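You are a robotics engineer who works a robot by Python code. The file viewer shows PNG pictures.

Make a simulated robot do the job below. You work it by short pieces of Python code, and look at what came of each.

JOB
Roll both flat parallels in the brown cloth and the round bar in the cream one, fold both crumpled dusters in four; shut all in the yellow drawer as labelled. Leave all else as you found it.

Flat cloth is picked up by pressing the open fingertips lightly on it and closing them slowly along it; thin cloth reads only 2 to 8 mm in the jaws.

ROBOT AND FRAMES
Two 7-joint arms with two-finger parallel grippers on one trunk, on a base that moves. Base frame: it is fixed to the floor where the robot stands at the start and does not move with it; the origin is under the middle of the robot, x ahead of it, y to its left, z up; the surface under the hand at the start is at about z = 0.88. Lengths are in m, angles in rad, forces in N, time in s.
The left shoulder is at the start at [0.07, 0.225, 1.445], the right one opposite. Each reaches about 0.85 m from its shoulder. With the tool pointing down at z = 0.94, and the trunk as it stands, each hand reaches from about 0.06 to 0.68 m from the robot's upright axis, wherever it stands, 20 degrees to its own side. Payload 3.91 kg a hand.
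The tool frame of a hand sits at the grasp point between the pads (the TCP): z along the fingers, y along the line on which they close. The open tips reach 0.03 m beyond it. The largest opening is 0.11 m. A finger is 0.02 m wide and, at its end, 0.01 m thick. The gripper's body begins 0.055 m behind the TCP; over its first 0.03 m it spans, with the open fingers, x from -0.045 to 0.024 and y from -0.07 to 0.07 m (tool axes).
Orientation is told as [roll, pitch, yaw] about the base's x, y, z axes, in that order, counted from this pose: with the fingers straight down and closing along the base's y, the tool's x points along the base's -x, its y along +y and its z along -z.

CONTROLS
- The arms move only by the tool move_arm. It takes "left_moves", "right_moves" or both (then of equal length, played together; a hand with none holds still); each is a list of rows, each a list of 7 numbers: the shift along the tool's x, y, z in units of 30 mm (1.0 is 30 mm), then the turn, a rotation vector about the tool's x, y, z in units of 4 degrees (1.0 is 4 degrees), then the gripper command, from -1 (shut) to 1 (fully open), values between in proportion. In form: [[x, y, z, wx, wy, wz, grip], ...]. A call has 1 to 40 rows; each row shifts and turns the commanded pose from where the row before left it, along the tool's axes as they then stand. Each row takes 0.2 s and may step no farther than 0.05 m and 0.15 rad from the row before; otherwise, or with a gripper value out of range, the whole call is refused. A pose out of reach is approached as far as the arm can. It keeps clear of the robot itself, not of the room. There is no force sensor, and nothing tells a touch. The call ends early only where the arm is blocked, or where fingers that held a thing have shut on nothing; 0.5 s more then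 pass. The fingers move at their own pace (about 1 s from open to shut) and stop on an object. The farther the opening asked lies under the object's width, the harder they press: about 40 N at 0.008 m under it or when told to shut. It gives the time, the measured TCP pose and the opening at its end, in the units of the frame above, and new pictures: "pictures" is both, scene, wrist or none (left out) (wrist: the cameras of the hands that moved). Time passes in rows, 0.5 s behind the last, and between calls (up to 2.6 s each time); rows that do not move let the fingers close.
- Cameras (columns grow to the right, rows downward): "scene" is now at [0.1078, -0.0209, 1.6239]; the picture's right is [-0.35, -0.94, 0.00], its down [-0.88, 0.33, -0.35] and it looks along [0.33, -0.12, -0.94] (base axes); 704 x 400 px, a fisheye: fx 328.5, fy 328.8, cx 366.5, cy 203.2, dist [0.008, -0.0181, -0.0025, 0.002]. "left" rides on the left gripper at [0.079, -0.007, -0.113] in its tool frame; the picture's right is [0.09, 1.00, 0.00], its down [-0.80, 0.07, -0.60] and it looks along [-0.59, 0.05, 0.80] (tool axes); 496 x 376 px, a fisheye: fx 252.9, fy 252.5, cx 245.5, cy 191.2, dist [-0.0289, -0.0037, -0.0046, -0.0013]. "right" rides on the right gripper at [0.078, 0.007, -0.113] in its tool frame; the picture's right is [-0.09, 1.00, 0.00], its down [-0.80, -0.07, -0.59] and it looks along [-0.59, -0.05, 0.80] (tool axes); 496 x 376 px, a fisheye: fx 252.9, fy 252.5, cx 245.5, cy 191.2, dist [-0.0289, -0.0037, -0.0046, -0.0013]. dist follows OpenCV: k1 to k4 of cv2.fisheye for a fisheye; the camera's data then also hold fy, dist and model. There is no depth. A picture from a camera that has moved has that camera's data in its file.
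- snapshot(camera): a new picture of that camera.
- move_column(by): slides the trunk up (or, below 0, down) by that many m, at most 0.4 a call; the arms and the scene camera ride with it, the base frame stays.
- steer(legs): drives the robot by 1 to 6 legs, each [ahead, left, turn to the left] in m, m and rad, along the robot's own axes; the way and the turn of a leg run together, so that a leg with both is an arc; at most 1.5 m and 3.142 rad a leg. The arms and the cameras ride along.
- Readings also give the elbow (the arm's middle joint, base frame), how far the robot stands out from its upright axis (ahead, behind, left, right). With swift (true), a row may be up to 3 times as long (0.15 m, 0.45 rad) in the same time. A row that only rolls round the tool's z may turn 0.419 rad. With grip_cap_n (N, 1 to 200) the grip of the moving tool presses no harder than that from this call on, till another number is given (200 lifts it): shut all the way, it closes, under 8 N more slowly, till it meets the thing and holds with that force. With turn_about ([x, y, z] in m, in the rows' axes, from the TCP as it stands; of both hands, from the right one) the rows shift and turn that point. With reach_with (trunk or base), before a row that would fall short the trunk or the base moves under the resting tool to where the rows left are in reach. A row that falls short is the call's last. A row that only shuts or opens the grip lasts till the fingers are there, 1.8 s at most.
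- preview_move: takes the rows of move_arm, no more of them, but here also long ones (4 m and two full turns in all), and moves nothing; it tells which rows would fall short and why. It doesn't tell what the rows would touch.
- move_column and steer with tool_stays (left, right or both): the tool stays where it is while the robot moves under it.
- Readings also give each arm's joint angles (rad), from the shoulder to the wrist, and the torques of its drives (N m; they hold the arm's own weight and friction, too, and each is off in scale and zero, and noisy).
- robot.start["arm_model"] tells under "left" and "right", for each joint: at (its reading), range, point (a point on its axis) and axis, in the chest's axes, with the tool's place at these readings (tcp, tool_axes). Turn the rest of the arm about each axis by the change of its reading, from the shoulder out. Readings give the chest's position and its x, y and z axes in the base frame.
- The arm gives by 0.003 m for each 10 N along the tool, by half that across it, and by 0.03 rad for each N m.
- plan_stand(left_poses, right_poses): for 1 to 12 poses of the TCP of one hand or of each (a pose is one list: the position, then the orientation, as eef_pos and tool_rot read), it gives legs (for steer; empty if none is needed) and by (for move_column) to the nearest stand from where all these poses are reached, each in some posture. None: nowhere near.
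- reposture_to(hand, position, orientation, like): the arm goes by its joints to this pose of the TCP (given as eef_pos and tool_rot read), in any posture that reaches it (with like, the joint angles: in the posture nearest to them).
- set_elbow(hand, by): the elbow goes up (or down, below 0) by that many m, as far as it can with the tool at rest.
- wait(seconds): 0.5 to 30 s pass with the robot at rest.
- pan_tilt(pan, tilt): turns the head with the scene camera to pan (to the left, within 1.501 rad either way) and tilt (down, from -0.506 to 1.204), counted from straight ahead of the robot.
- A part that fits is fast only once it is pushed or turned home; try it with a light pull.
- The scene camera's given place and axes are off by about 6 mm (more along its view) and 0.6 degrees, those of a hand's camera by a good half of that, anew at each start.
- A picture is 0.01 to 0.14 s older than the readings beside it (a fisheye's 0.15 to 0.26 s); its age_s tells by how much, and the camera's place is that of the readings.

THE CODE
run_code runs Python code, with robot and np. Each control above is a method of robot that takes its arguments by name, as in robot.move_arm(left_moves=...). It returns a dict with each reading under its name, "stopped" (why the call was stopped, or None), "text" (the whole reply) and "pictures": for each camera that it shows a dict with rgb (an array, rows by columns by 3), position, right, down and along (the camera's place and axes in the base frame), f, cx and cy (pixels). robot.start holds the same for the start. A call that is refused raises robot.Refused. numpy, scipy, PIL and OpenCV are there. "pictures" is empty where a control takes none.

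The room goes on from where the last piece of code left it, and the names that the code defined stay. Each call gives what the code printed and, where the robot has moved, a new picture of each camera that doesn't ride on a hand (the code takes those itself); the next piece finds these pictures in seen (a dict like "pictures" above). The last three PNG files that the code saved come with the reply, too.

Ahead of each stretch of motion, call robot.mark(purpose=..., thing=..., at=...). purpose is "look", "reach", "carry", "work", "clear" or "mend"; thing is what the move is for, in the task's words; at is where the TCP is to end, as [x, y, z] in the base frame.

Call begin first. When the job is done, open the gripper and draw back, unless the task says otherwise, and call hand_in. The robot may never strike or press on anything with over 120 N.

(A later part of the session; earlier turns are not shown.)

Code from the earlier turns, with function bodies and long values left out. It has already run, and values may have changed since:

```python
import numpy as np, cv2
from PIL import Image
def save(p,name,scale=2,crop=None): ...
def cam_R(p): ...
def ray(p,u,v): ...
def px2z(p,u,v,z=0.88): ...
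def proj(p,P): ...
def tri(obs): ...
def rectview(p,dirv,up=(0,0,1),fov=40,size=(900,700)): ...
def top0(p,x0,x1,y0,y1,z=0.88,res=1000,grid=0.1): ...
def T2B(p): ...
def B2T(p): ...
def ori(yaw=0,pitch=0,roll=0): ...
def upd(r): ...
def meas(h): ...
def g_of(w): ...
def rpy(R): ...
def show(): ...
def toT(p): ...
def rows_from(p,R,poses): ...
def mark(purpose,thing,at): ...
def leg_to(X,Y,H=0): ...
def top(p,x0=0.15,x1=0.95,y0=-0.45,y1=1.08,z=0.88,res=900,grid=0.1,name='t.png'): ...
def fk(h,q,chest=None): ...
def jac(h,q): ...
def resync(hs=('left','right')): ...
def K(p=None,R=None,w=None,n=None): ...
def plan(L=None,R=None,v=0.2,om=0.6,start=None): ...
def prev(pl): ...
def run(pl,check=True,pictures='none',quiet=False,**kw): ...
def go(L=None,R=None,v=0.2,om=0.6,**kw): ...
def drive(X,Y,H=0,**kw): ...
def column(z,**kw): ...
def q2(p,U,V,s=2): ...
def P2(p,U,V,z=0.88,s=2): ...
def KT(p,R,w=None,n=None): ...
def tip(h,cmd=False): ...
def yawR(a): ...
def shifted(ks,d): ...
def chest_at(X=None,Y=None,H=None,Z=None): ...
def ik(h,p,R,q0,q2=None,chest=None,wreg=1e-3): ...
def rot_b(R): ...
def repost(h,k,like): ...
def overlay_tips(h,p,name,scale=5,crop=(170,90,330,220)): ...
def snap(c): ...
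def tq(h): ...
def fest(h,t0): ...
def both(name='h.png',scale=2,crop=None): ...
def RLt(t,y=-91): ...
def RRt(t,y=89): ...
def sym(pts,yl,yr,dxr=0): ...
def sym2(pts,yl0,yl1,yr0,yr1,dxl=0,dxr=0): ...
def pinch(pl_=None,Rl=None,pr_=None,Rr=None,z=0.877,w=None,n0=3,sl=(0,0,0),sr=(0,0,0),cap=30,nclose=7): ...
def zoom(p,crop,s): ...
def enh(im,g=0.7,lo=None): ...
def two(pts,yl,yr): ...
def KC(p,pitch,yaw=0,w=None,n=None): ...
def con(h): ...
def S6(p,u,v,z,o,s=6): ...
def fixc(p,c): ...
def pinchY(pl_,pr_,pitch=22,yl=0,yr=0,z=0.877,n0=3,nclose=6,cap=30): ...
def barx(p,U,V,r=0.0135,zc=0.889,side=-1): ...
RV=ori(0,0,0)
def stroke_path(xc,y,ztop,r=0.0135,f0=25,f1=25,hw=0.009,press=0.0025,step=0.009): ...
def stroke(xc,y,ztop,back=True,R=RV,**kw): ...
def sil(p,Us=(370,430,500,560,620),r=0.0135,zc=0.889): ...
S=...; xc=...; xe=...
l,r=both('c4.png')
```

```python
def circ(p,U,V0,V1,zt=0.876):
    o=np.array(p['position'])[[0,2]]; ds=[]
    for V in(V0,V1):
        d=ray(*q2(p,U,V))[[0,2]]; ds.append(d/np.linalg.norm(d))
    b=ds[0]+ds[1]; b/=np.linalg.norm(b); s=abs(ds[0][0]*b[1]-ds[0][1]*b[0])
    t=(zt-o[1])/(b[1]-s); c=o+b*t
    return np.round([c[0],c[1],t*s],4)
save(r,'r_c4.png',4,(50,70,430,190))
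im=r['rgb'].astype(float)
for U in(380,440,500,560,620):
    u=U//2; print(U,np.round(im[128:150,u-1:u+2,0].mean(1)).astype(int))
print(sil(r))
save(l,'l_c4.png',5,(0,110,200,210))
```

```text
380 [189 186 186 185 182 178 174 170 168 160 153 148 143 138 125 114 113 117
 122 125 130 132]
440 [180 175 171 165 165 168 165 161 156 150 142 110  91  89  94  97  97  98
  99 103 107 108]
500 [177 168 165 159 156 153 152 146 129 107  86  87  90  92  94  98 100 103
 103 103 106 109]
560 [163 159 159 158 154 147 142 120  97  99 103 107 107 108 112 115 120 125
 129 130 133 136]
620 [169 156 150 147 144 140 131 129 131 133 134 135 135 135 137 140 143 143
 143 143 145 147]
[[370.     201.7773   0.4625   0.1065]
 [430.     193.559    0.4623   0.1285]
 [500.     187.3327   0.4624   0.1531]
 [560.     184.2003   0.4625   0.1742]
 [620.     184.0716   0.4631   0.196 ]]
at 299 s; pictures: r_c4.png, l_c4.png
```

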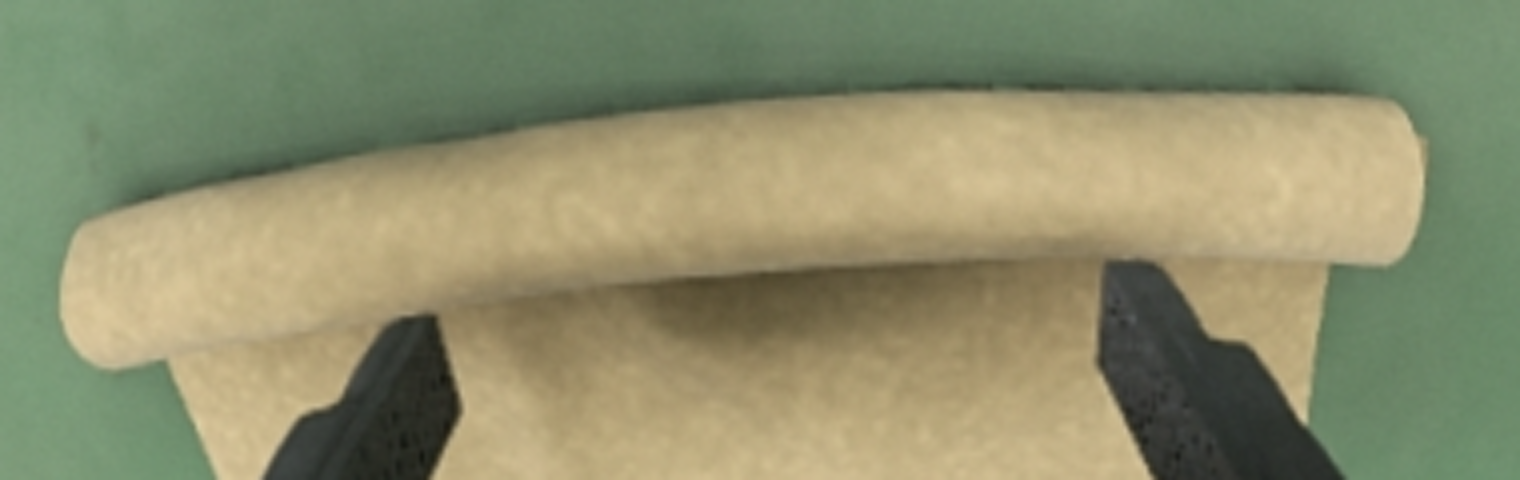

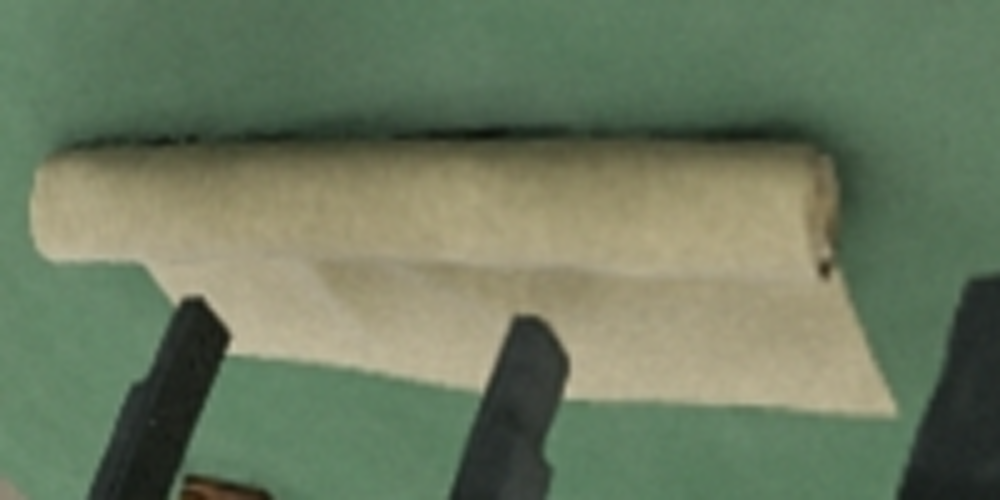

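```python
for U,V0,V1 in[(380,200.5,285),(440,192.5,277.5),(500,187.3,273.5),(560,184.2,270.5),(620,184,268)]: print(circ(r,U,V0,V1))
```

```text
[0.464  0.8916 0.0156]
[0.4637 0.8915 0.0155]
[0.4638 0.8916 0.0156]
[0.4641 0.8917 0.0157]
[0.4645 0.8915 0.0155]
at 299 s; pictures: none, as the robot has not moved
```

```python
P,xe=stroke_path(0.464,0.1425,0.9065)
mark('work','roll the round bar in the cream cloth',[xe,0.1425,0.935])
go(None,[KT(P[0]+[0,0,0.013],RV,n=2),KT(P[0],RV,n=2),K(n=1)]+[KT(p,RV,n=1) for p in P[1:]])
l,r=both('c5.png'); print(sil(r),tip('right'))
```

```text
right err mm [2.3 1.4 2.7] rot 0.42 w 0.11 tq [9.6, -4.63, -0.76, 7.76, 0.04, -0.03, -0.1]
[[370.     210.4748   0.4922   0.11  ]
 [430.     203.5855   0.4925   0.1301]
 [500.     197.4518   0.4927   0.1528]
 [560.     196.324    0.4936   0.1723]
 [620.     197.115    0.4946   0.1924]] [0.51085089 0.14410022 0.90540079]
at 302 s; pictures: scene, c5.png
```

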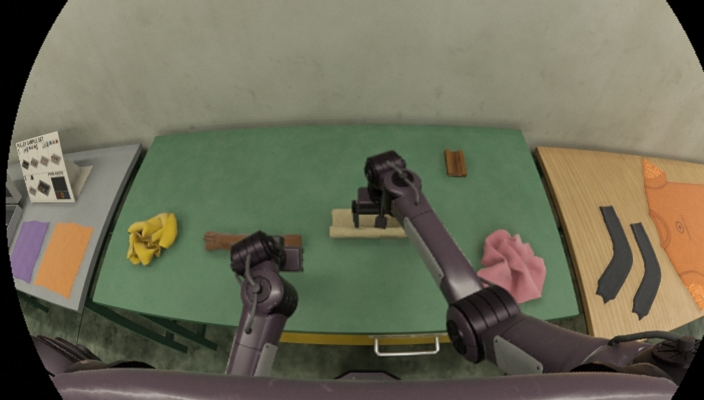

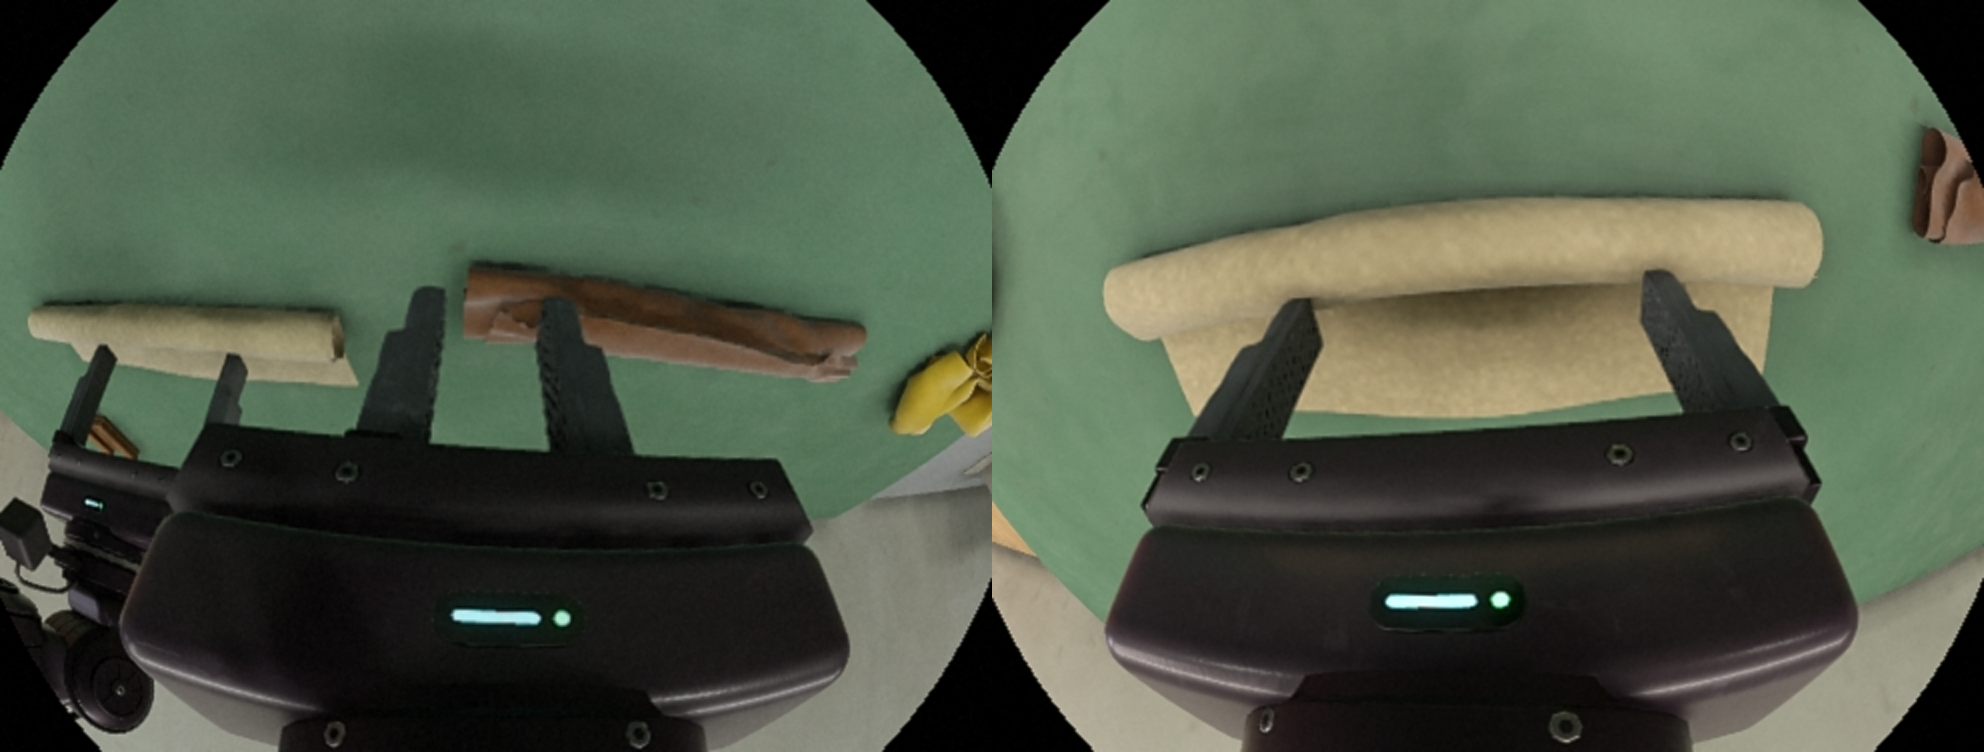

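```python
mark('work','roll the round bar in the cream cloth',[0.480,0.1425,0.948])
go(None,[KT([0.5095,0.1425,0.908],RV,n=2),KT([0.507,0.1425,0.917],RV,n=1),KT([0.480,0.1425,0.918],RV,n=2)])
l,r=both('c6.png'); print(sil(r),tip('right'))
```

```text
right err mm [1.4 0.8 0.4] rot 0.13 w 0.11 tq [11.51, -5.99, 0.17, 9.99, 0.03, -0.06, -0.14]
[[370.     201.8018   0.4635   0.1063]
 [430.     194.5164   0.4636   0.128 ]
 [500.     189.0504   0.464    0.1524]
 [560.     187.1859   0.4646   0.1732]
 [620.     186.9517   0.4651   0.1948]] [0.4814985  0.14329462 0.91840006]
at 304 s; pictures: scene, c6.png
```

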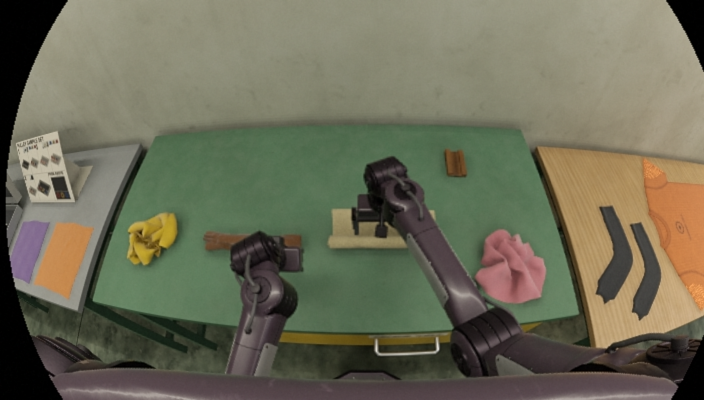

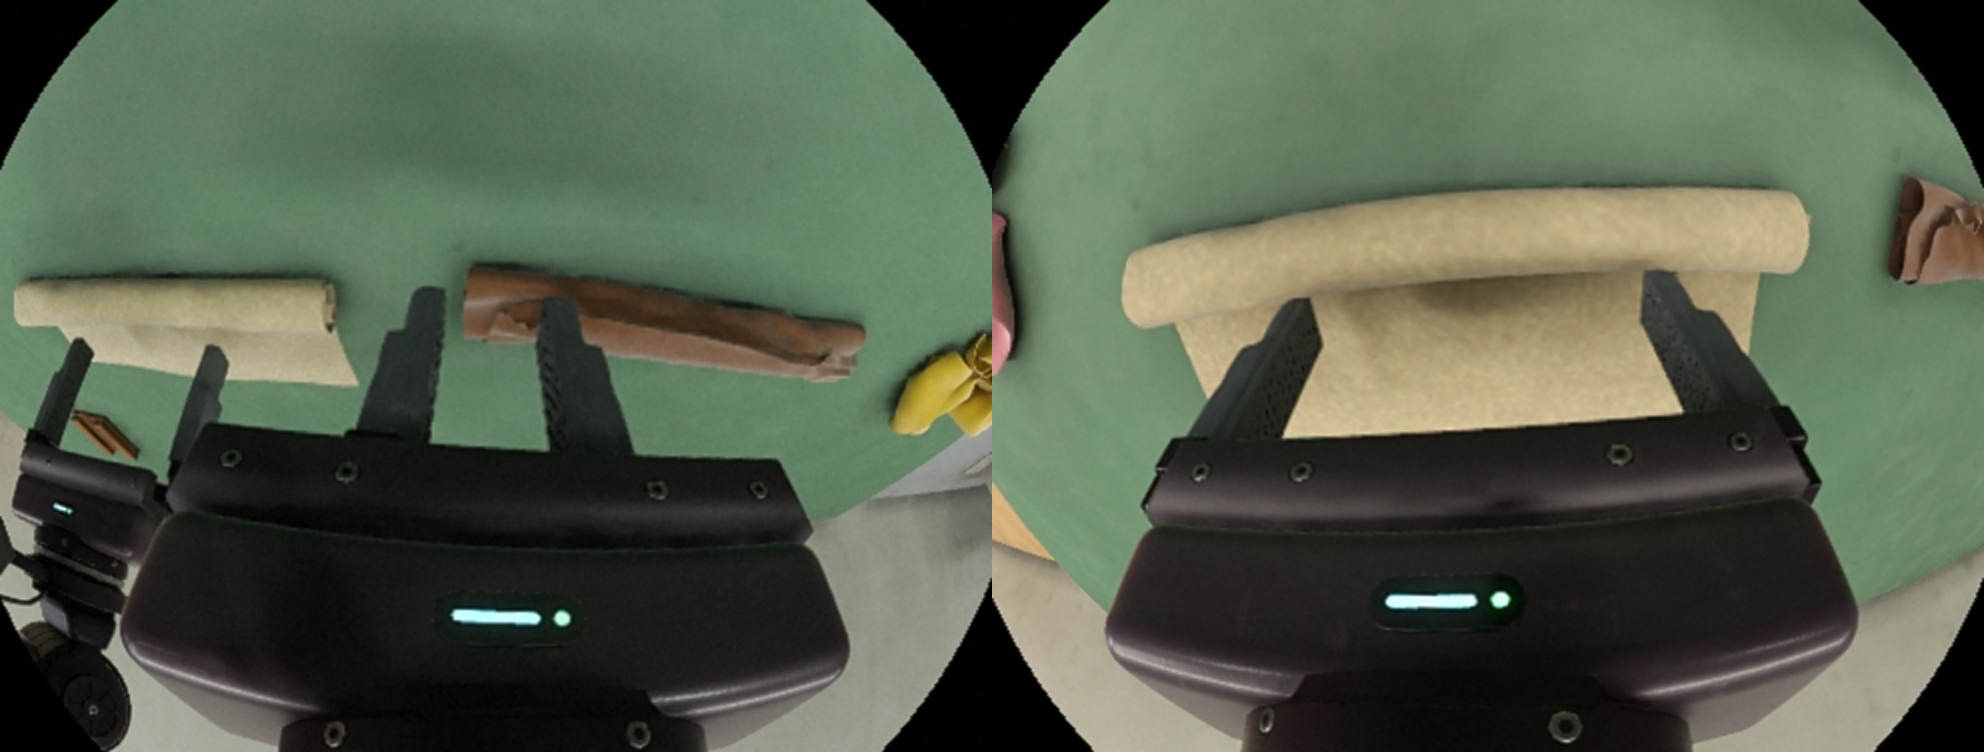

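```python
def long_path(xc,y,ztop=0.9075,r=0.0145,face=0.006,hw=0.009,press=0.003,step=0.008):
    zc=ztop-r; P=[[xc-r-hw-0.001,y,zc-face]]
    for f in np.radians(np.linspace(-90,0,19)):
        P.append([xc+face+r*(f+np.pi/2)+r*np.sin(f)-hw,y,zc+r*np.cos(f)-press*np.clip((np.degrees(f)+80)/50,0,1)])
    x1=xc+face+r*np.pi/2+2*hw
    P.append([x1+hw,y,ztop-press]); P=np.array(P)
    s=np.r_[0,np.cumsum(np.linalg.norm(np.diff(P,axis=0),axis=1))]; n=int(np.ceil(s[-1]/step)); ss=np.linspace(0,s[-1],n+1)
    return np.c_[[np.interp(ss,s,P[:,i]) for i in range(3)]].T,x1
P,xe=long_path(0.4655,0.1425); print(P,xe)
mark('work','roll the round bar in the cream cloth',[0.48,0.1425,0.948])
drive(0.04,0.18,tool_stays='right'); show()
go(None,[KT([P[0,0]-0.004,0.1425,0.915],RV,n=2)]); resync()
l,r=both('c7.png'); print(sil(r),tip('right'))
```

```text
[[0.441      0.1425     0.887     ]
 [0.4468684  0.1425     0.89203006]
 [0.45291001 0.1425     0.89679426]
 [0.45994299 0.1425     0.89997695]
 [0.46738659 0.1425     0.90202946]
 [0.4749576  0.1425     0.90356624]
 [0.4826317  0.1425     0.90443724]
 [0.49035999 0.1425     0.9045    ]
 [0.49808913 0.1425     0.9045    ]
 [0.50581827 0.1425     0.9045    ]
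 [0.51354741 0.1425     0.9045    ]
 [0.52127655 0.1425     0.9045    ]] 0.5122765467385261
stopped None
left [0.4589 0.3609 0.9909] rpy [  0.  -21.8   0.3] w 0.0304 q [-0.309, -0.059, -0.241, 1.979, 0.672, -1.243, -0.489] elb [0.04 0.39 1.15]
right [0.4835 0.1445 0.949 ] rpy [-0.1 -0.1  0.1] w 0.11 q [0.101, -0.049, -0.466, 1.492, -0.014, -1.602, 0.478] elb [ 0.16 -0.02  1.15]
t 306.4 robot [0.041 0.184] 0.005 chest z 1.4439 stopped None
right err mm [-0.1  0.  -0.1] rot 0.21 w 0.11 tq [6.4, -4.7, 0.09, 10.32, -0.03, -0.06, -0.15]
[[370.     311.2155   0.4627   0.098 ]
 [430.     305.6866   0.4628   0.1216]
 [500.     301.2787   0.4634   0.1482]
 [560.     299.7597   0.4645   0.1708]
 [620.     297.0296   0.4647   0.1943]] [0.4369386  0.142504   0.91490006]
at 307 s; pictures: scene, c7.png
```

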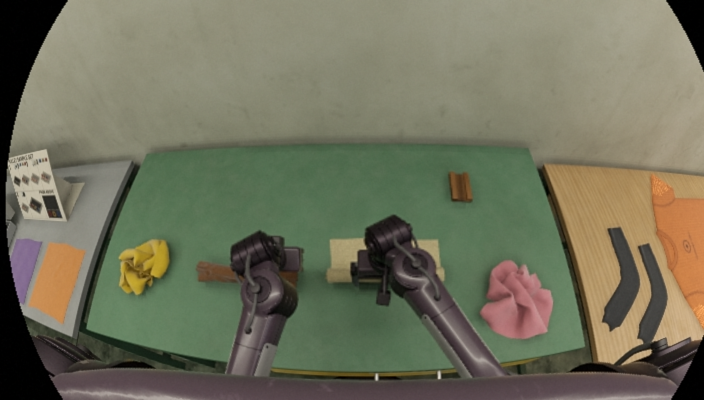

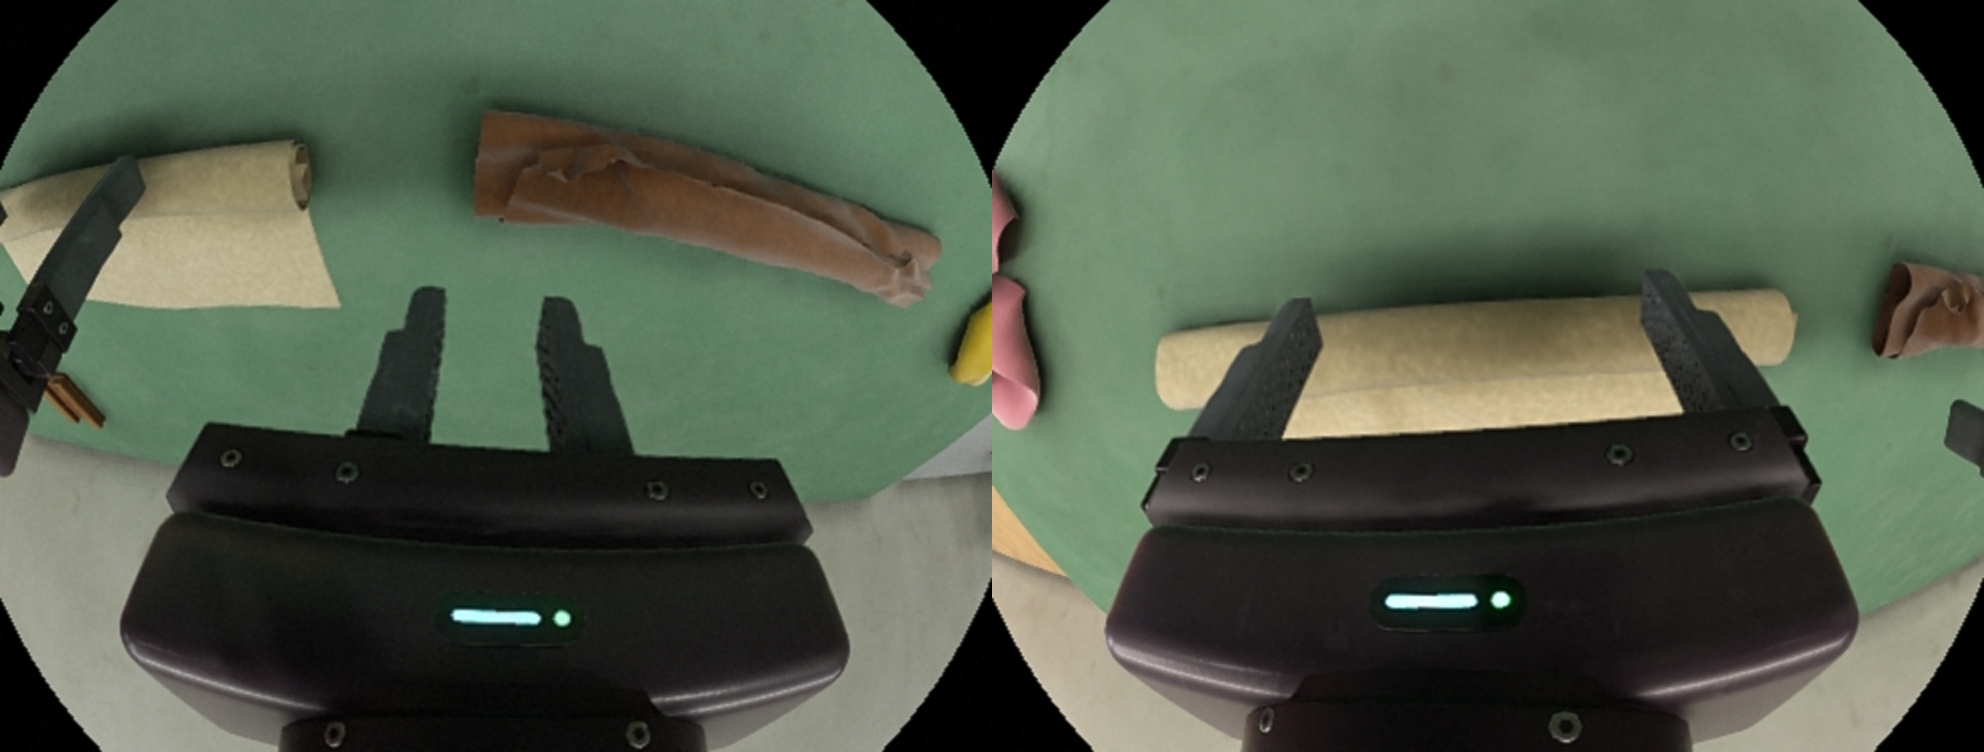

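```python
mark('work','roll the round bar in the cream cloth',[0.53,0.1425,0.95])
go(None,[KT([0.4375,0.1425,0.887],RV,n=2)]+[KT(p,RV,n=1) for p in P]+[KT([0.531,0.1425,0.908],RV,n=1),KT([0.536,0.1425,0.920],RV,n=1),KT([0.515,0.1425,0.921],RV,n=2)])
l,r=both('c8.png'); print(sil(r),tip('right'))
```

```text
right err mm [ 0.2 -0.8 -0.3] rot 0.29 w 0.11 tq [9.36, -5.78, -0.14, 10.14, -0.02, 0.05, -0.15]
[[370.     255.2554   0.5187   0.1002]
 [430.     250.8568   0.5197   0.1232]
 [500.     245.386    0.52     0.1491]
 [560.     239.6413   0.5193   0.1714]
 [620.     237.2441   0.5194   0.1942]] [0.51502284 0.14171537 0.92070037]
at 311 s; pictures: scene, c8.png
```

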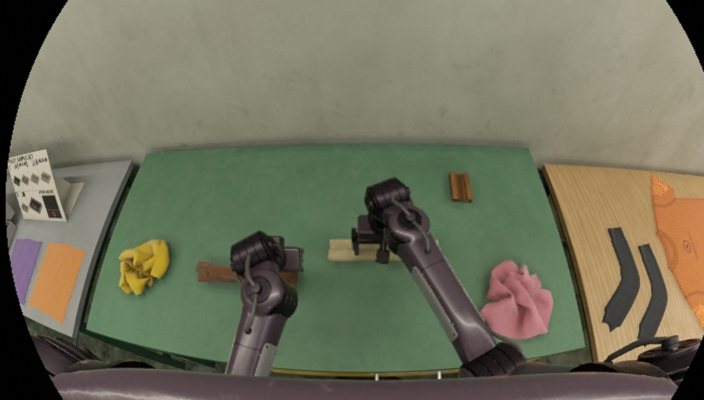

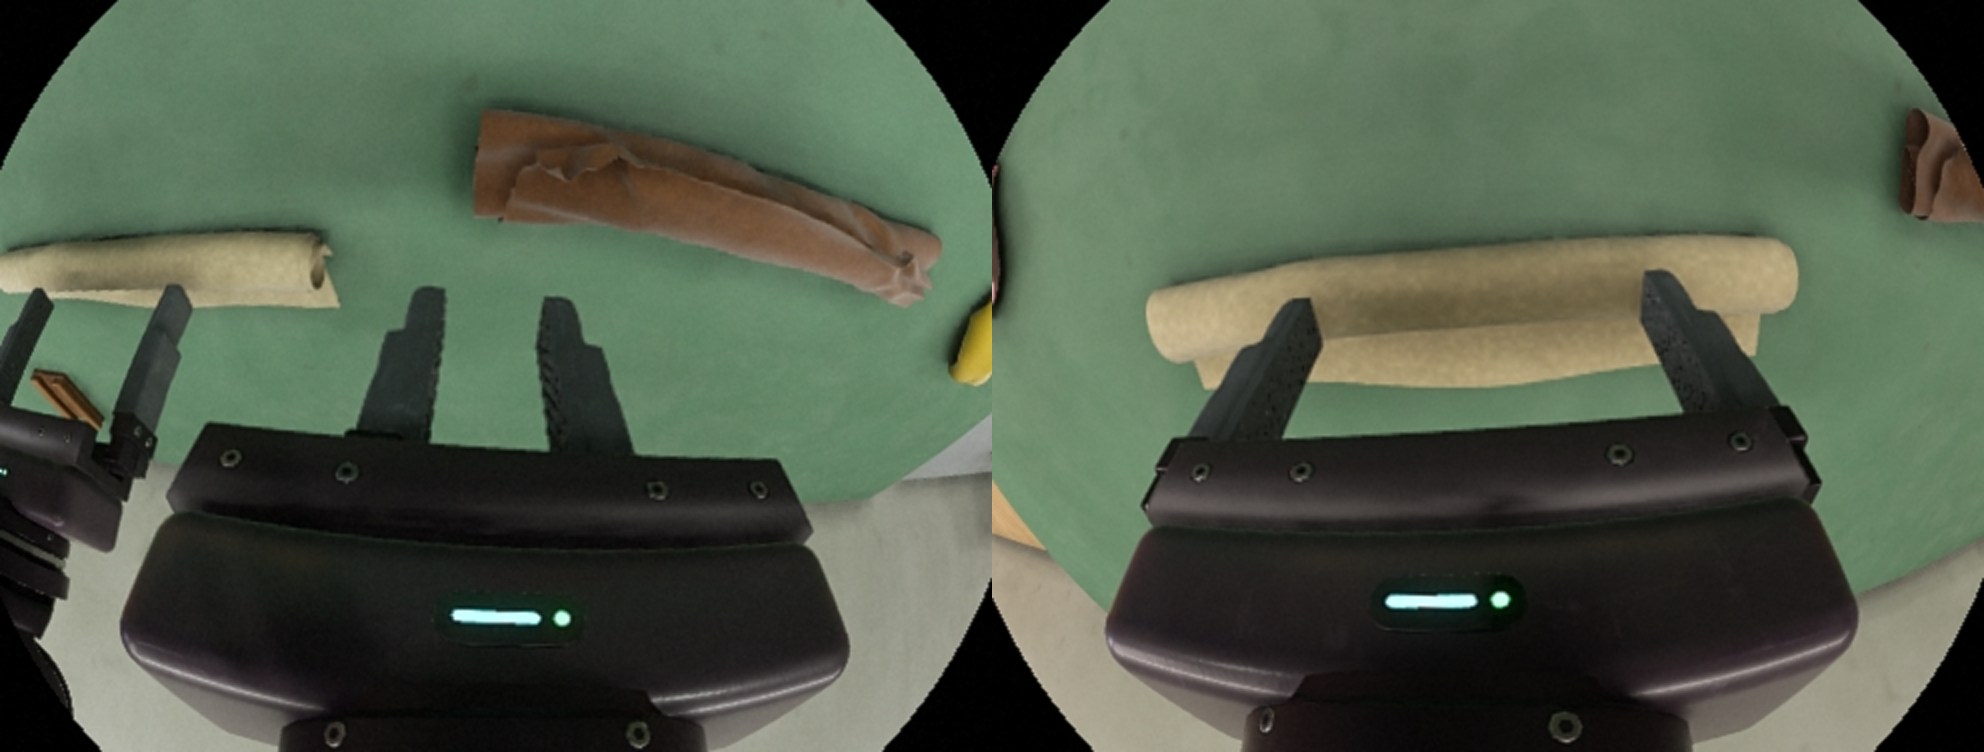

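```python
P,xe=long_path(0.5215,0.1425,ztop=0.9085,r=0.015); print(xe)
mark('work','roll the round bar in the cream cloth',[0.58,0.1425,0.96])
go(None,[KT([P[0,0]-0.005,0.1425,0.916],RV,n=2),KT([P[0,0]-0.004,0.1425,P[0,2]],RV,n=2)]+[KT(p,RV,n=1) for p in P]+[KT([xe+0.015,0.1425,0.909],RV,n=1),KT([xe+0.014,0.1425,0.922],RV,n=1),KT([xe,0.1425,0.94],RV,n=2)])
l,r=both('c9.png'); print(sil(r),tip('right'))
```

```text
0.5690619449019234
right err mm [ 0.2 -0.9 -0.6] rot 0.29 w 0.11 tq [11.42, -6.19, -0.53, 10.38, 0.14, -0.07, -0.1]
[[370.     232.8193   0.5697   0.0969]
 [430.     227.2985   0.5705   0.1218]
 [500.     221.347    0.5707   0.1499]
 [560.     216.5981   0.5703   0.174 ]
 [620.     213.9769   0.5701   0.1988]] [0.5691616  0.14164265 0.93940037]
at 316 s; pictures: scene, c9.png
```

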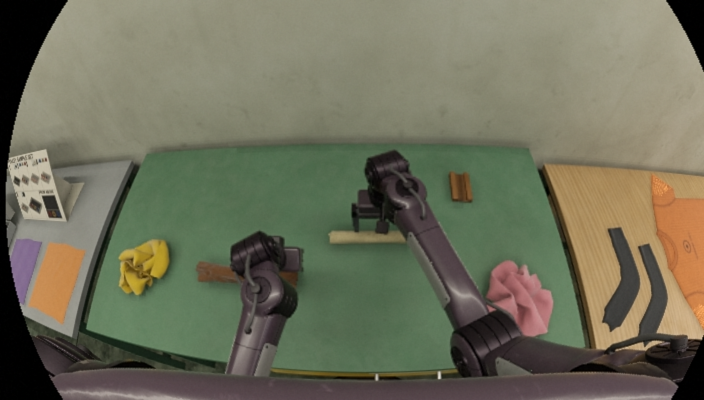

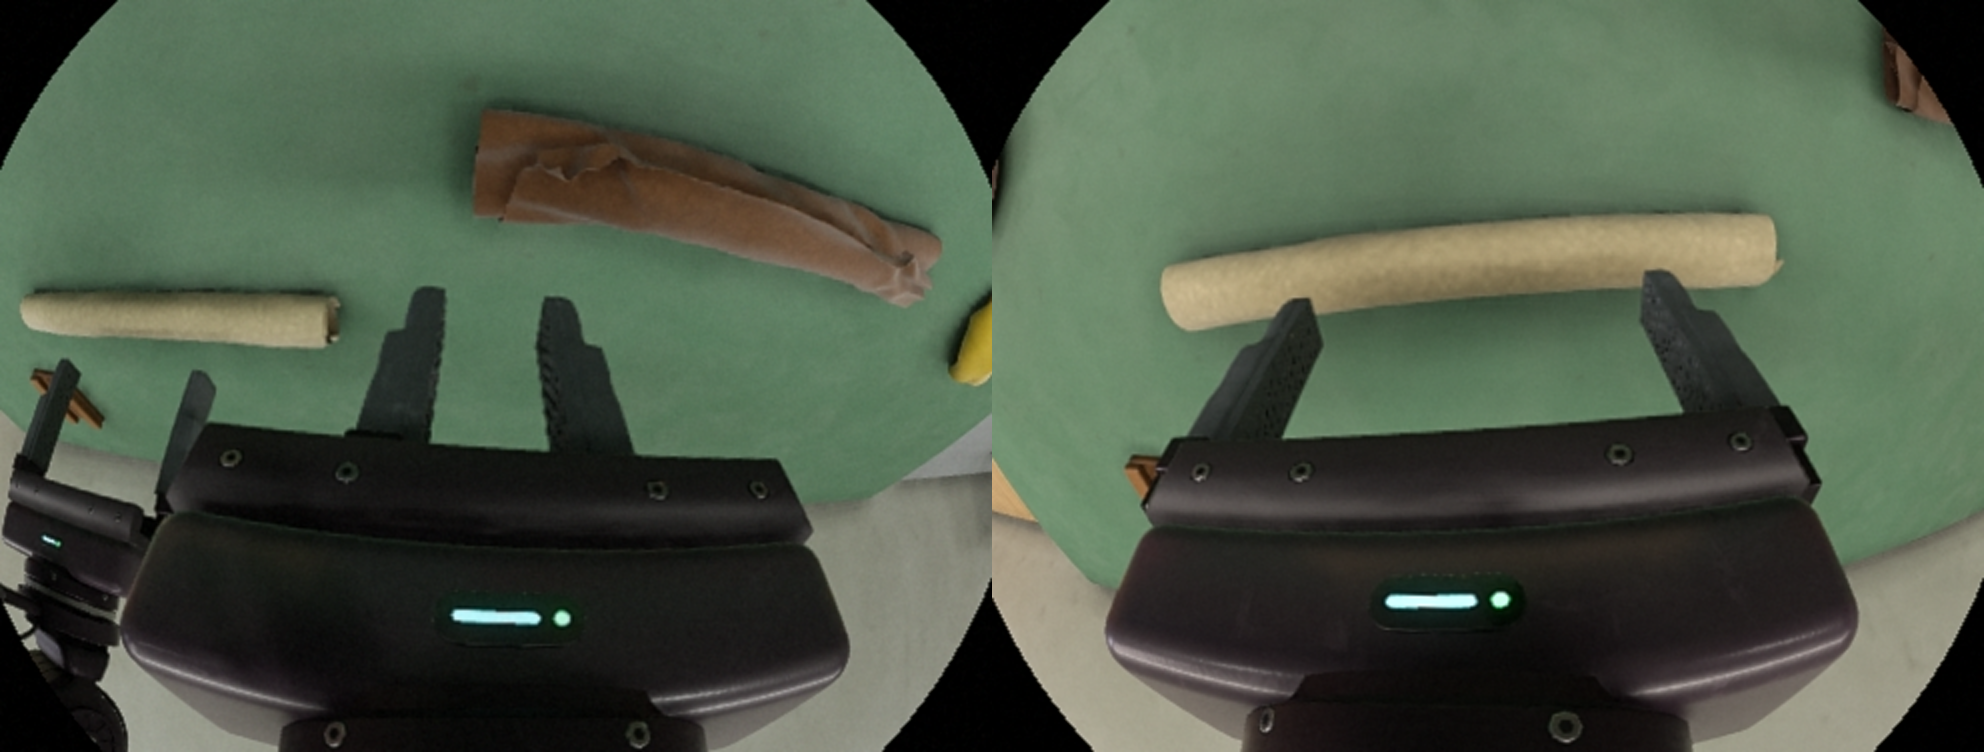

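```python
r_cream=r; l_cream=l
def avg(c,n=4):
    p=snap(c); a=p['rgb'].astype(float)
    for i in range(n-1): a+=snap(c)['rgb']
    p=dict(p); p['rgb']=np.clip(a/n,0,255).astype(np.uint8); return p
s=avg('scene',4)
top(s,0.22,0.62,-0.40,0.0,z=0.89,res=2200,grid=0.05,name='pk.png')
top(s,0.26,0.66,0.64,1.04,z=0.89,res=2200,grid=0.05,name='ye.png')
print(P2(r,172,295,0.89),P2(r,783,245,0.89))
```

```text
[ 0.5685 -0.0107  0.89  ] [0.5696 0.2793 0.89  ]
at 316 s; pictures: pk.png, ye.png
```

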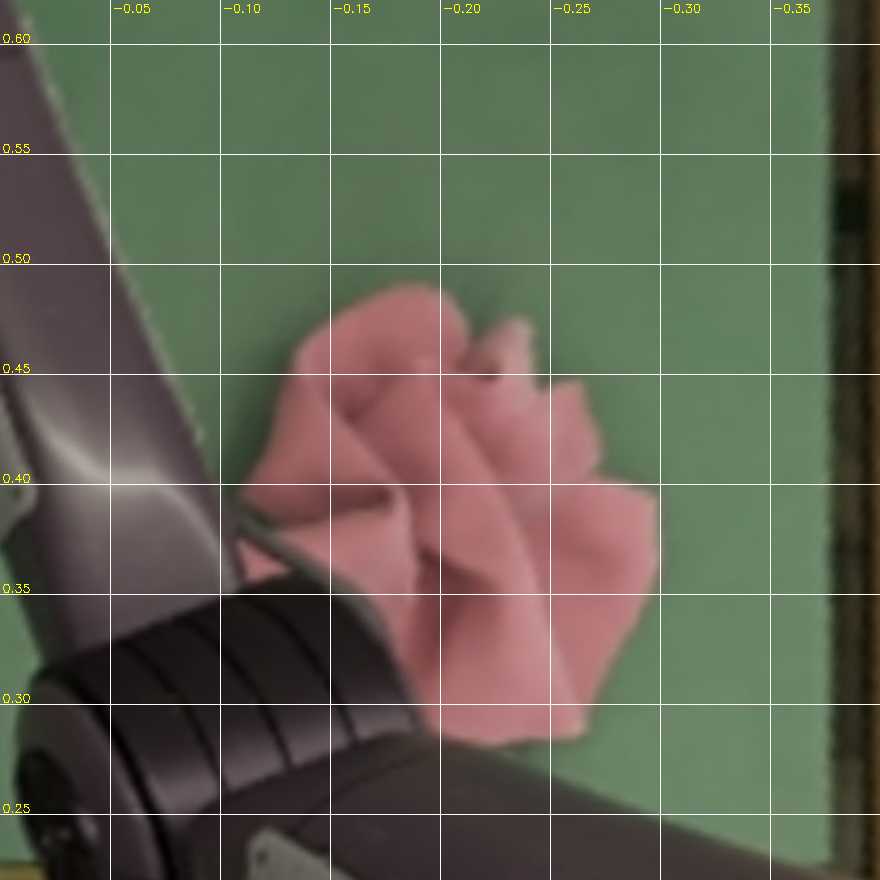

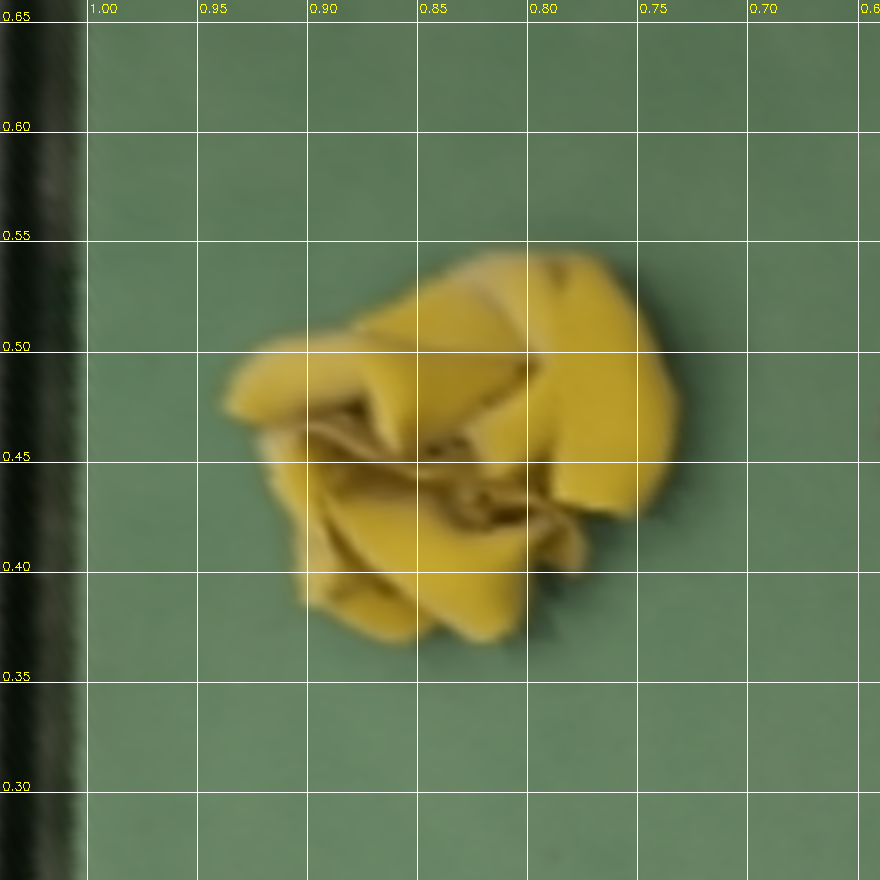

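```python
R22=ori(0,-22)
mark('reach','pink duster',[0.38,-0.30,1.05])
go([K([0.421,0.294,1.05],R22,0.05)],[K([0.421,0.074,1.05],R22,0.05)])
drive(0.0,-0.19); show()
l,r=both('d1.png'); s=avg('scene',3); save(s,'s_d1.png',3,(200,120,520,360))
```

```text
left err mm [-1.  -0.   0.6] rot 0.22 w 0.0504 tq [6.79, -0.36, 1.87, 7.32, 0.02, 0.38, 0.07]
right err mm [ 1.  -0.6 -0.1] rot 0.36 w 0.0499 tq [4.68, 0.5, 2.24, 10.32, 0.26, 0.25, -0.12]
stopped None
left [ 0.3789 -0.0737  1.0501] rpy [ -0.  -21.9   0.1] w 0.0504 q [0.044, 0.48, -0.97, 2.135, 1.154, -1.538, -0.105] elb [0.1  0.16 1.17]
right [ 0.3805 -0.2937  1.05  ] rpy [  0.1 -21.7  -0.1] w 0.0499 q [-0.187, 0.422, -0.583, 2.192, 0.068, -1.496, 0.635] elb [ 0.03 -0.52  1.17]
t 320.5 robot [-0.002 -0.186] -0.006 chest z 1.4439 stopped None
at 321 s; pictures: scene, d1.png, s_d1.png
```

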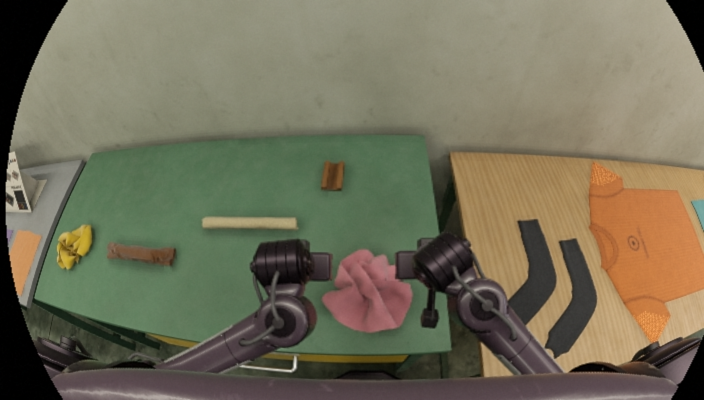

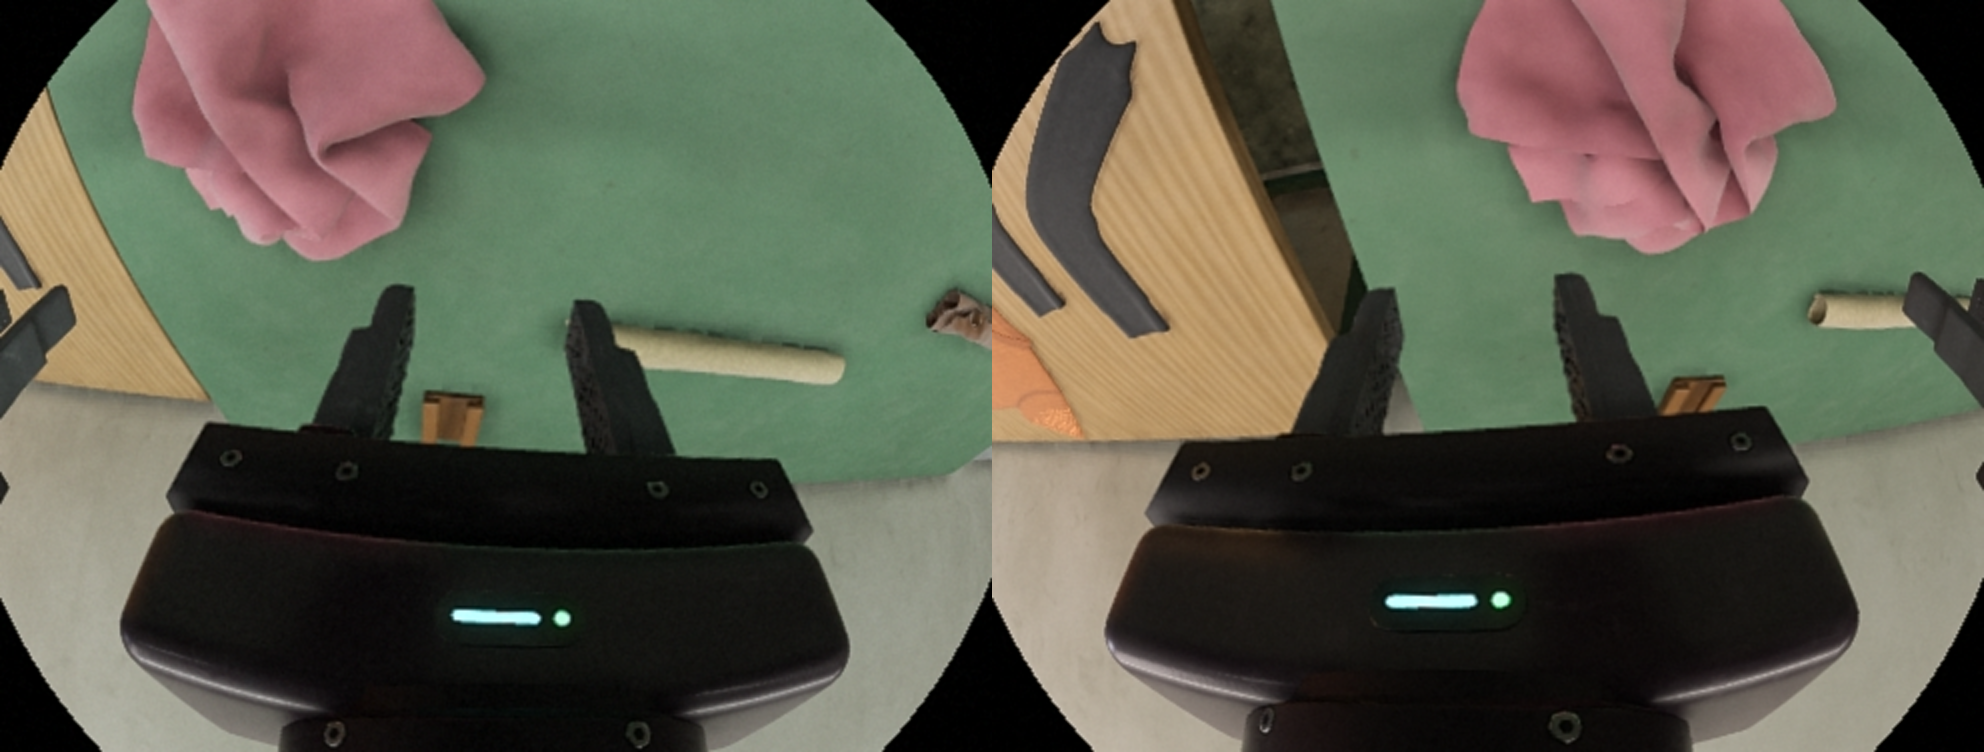

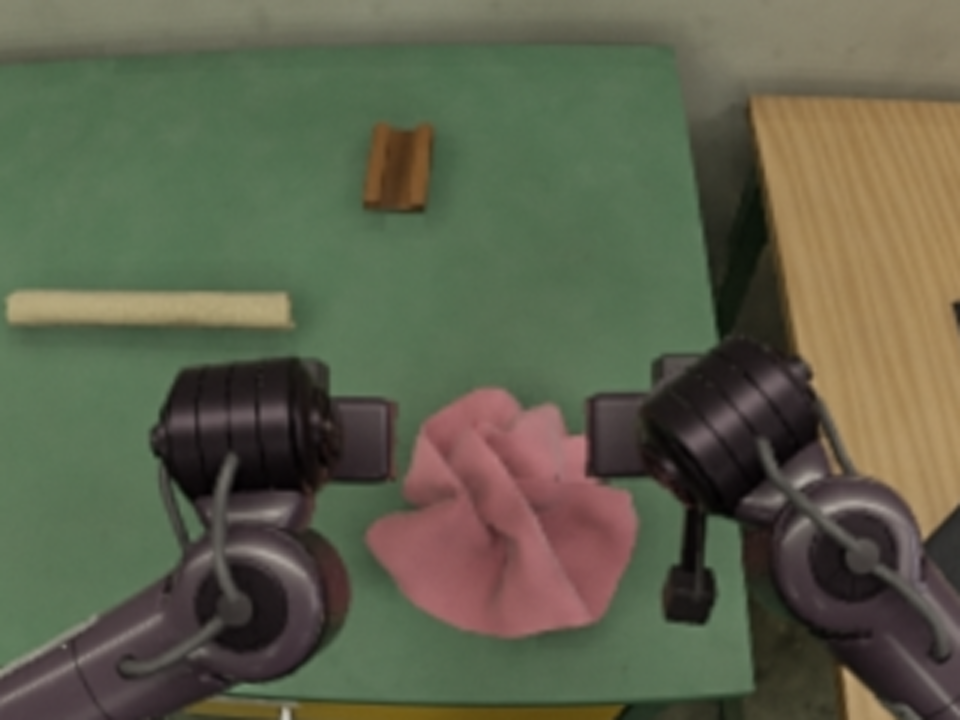

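```python
l=avg('left',4); r=avg('right',4); l_d1,r_d1,s_d1=l,r,s
save(l,'a.png',6,(50,0,260,145)); save(r,'b.png',6,(220,0,430,145))
```

```text
at 321 s; pictures: a.png, b.png
```

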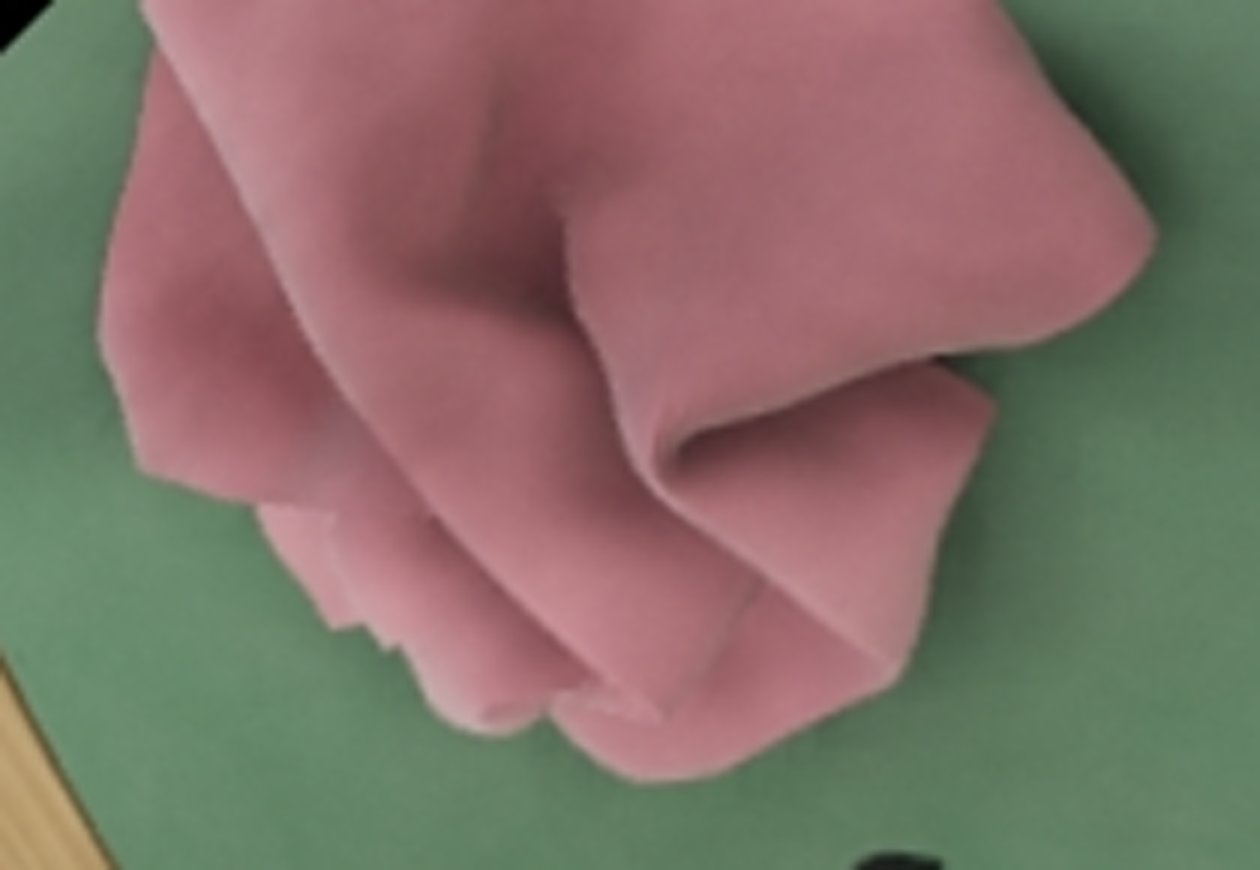

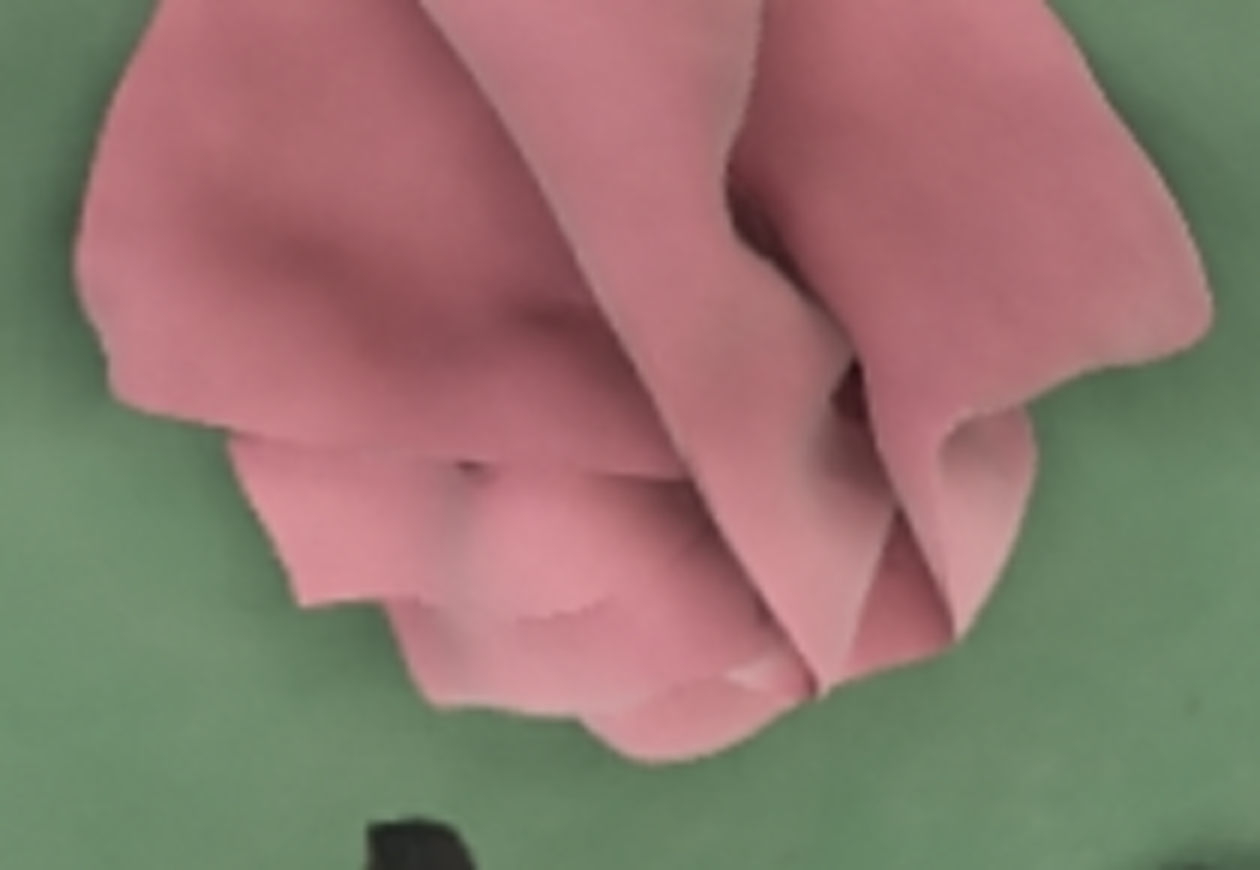

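```python
def cz(p,U,V,s,x0,y0): return (p,(U+.5)/s-.5+x0,(V+.5)/s-.5+y0)
for nm,a,b in[('A',(660,720),(820,695)),('B',(890,680),(960,640)),('C',(335,628),(302,605)),('D',(390,648),(435,705)),('E',(1157,238),(1212,315)),('F',(140,467),(115,398)),('G',(997,403),(1030,430)),('H',(675,460),(945,440))]:
    X,e=tri([cz(l,*a,6,50,0),cz(r,*b,6,220,0)]); print(nm,np.round(X,4),e,np.round((proj(s,X[None])[0]-[200,120])*3))
def ce(p,name,scale,crop,sig=4,k=2.5):
    im=p['rgb'][crop[1]:crop[3],crop[0]:crop[2]].astype(np.float32)
    im=cv2.resize(im,None,fx=scale,fy=scale,interpolation=cv2.INTER_CUBIC)
    bl=cv2.GaussianBlur(im,(0,0),sig*scale); Image.fromarray(np.clip(bl+(im-bl)*k,0,255).astype(np.uint8)).save(name)
ce(l,'a.png',9,(80,60,220,140)); ce(r,'b.png',9,(250,55,400,135)); ce(s,'c.png',9,(315,240,420,340))
```

```text
A [ 0.4471 -0.166   0.9267] [array([-0.1,  1.1]), array([-0.1, -1. ])] [475. 416.]
B [ 0.4489 -0.1257  0.9092] [array([-0. , -0.3]), array([0. , 0.3])] [425. 423.]
C [ 0.4577 -0.2599  0.883 ] [array([-0.,  1.]), array([-0.1, -1.1])] [588. 425.]
D [ 0.4566 -0.2365  0.905 ] [array([-0.9,  7.3]), array([ 0. , -7.9])] [562. 416.]
E [ 0.3637 -0.0831  0.8987] [array([-0.4,  3.2]), array([ 0.1, -2.6])] [368. 527.]
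F [ 0.403  -0.2926  0.8883] [array([0. , 0.5]), array([-0.1, -0.5])] [632. 484.]
G [ 0.4057 -0.1091  0.8848] [array([-0.3,  3.1]), array([ 0. , -2.8])] [405. 483.]
H [ 0.3892 -0.155   0.926 ] [array([-0. ,  0.1]), array([-0. , -0.1])] [460. 485.]
at 321 s; pictures: a.png, b.png, c.png
```

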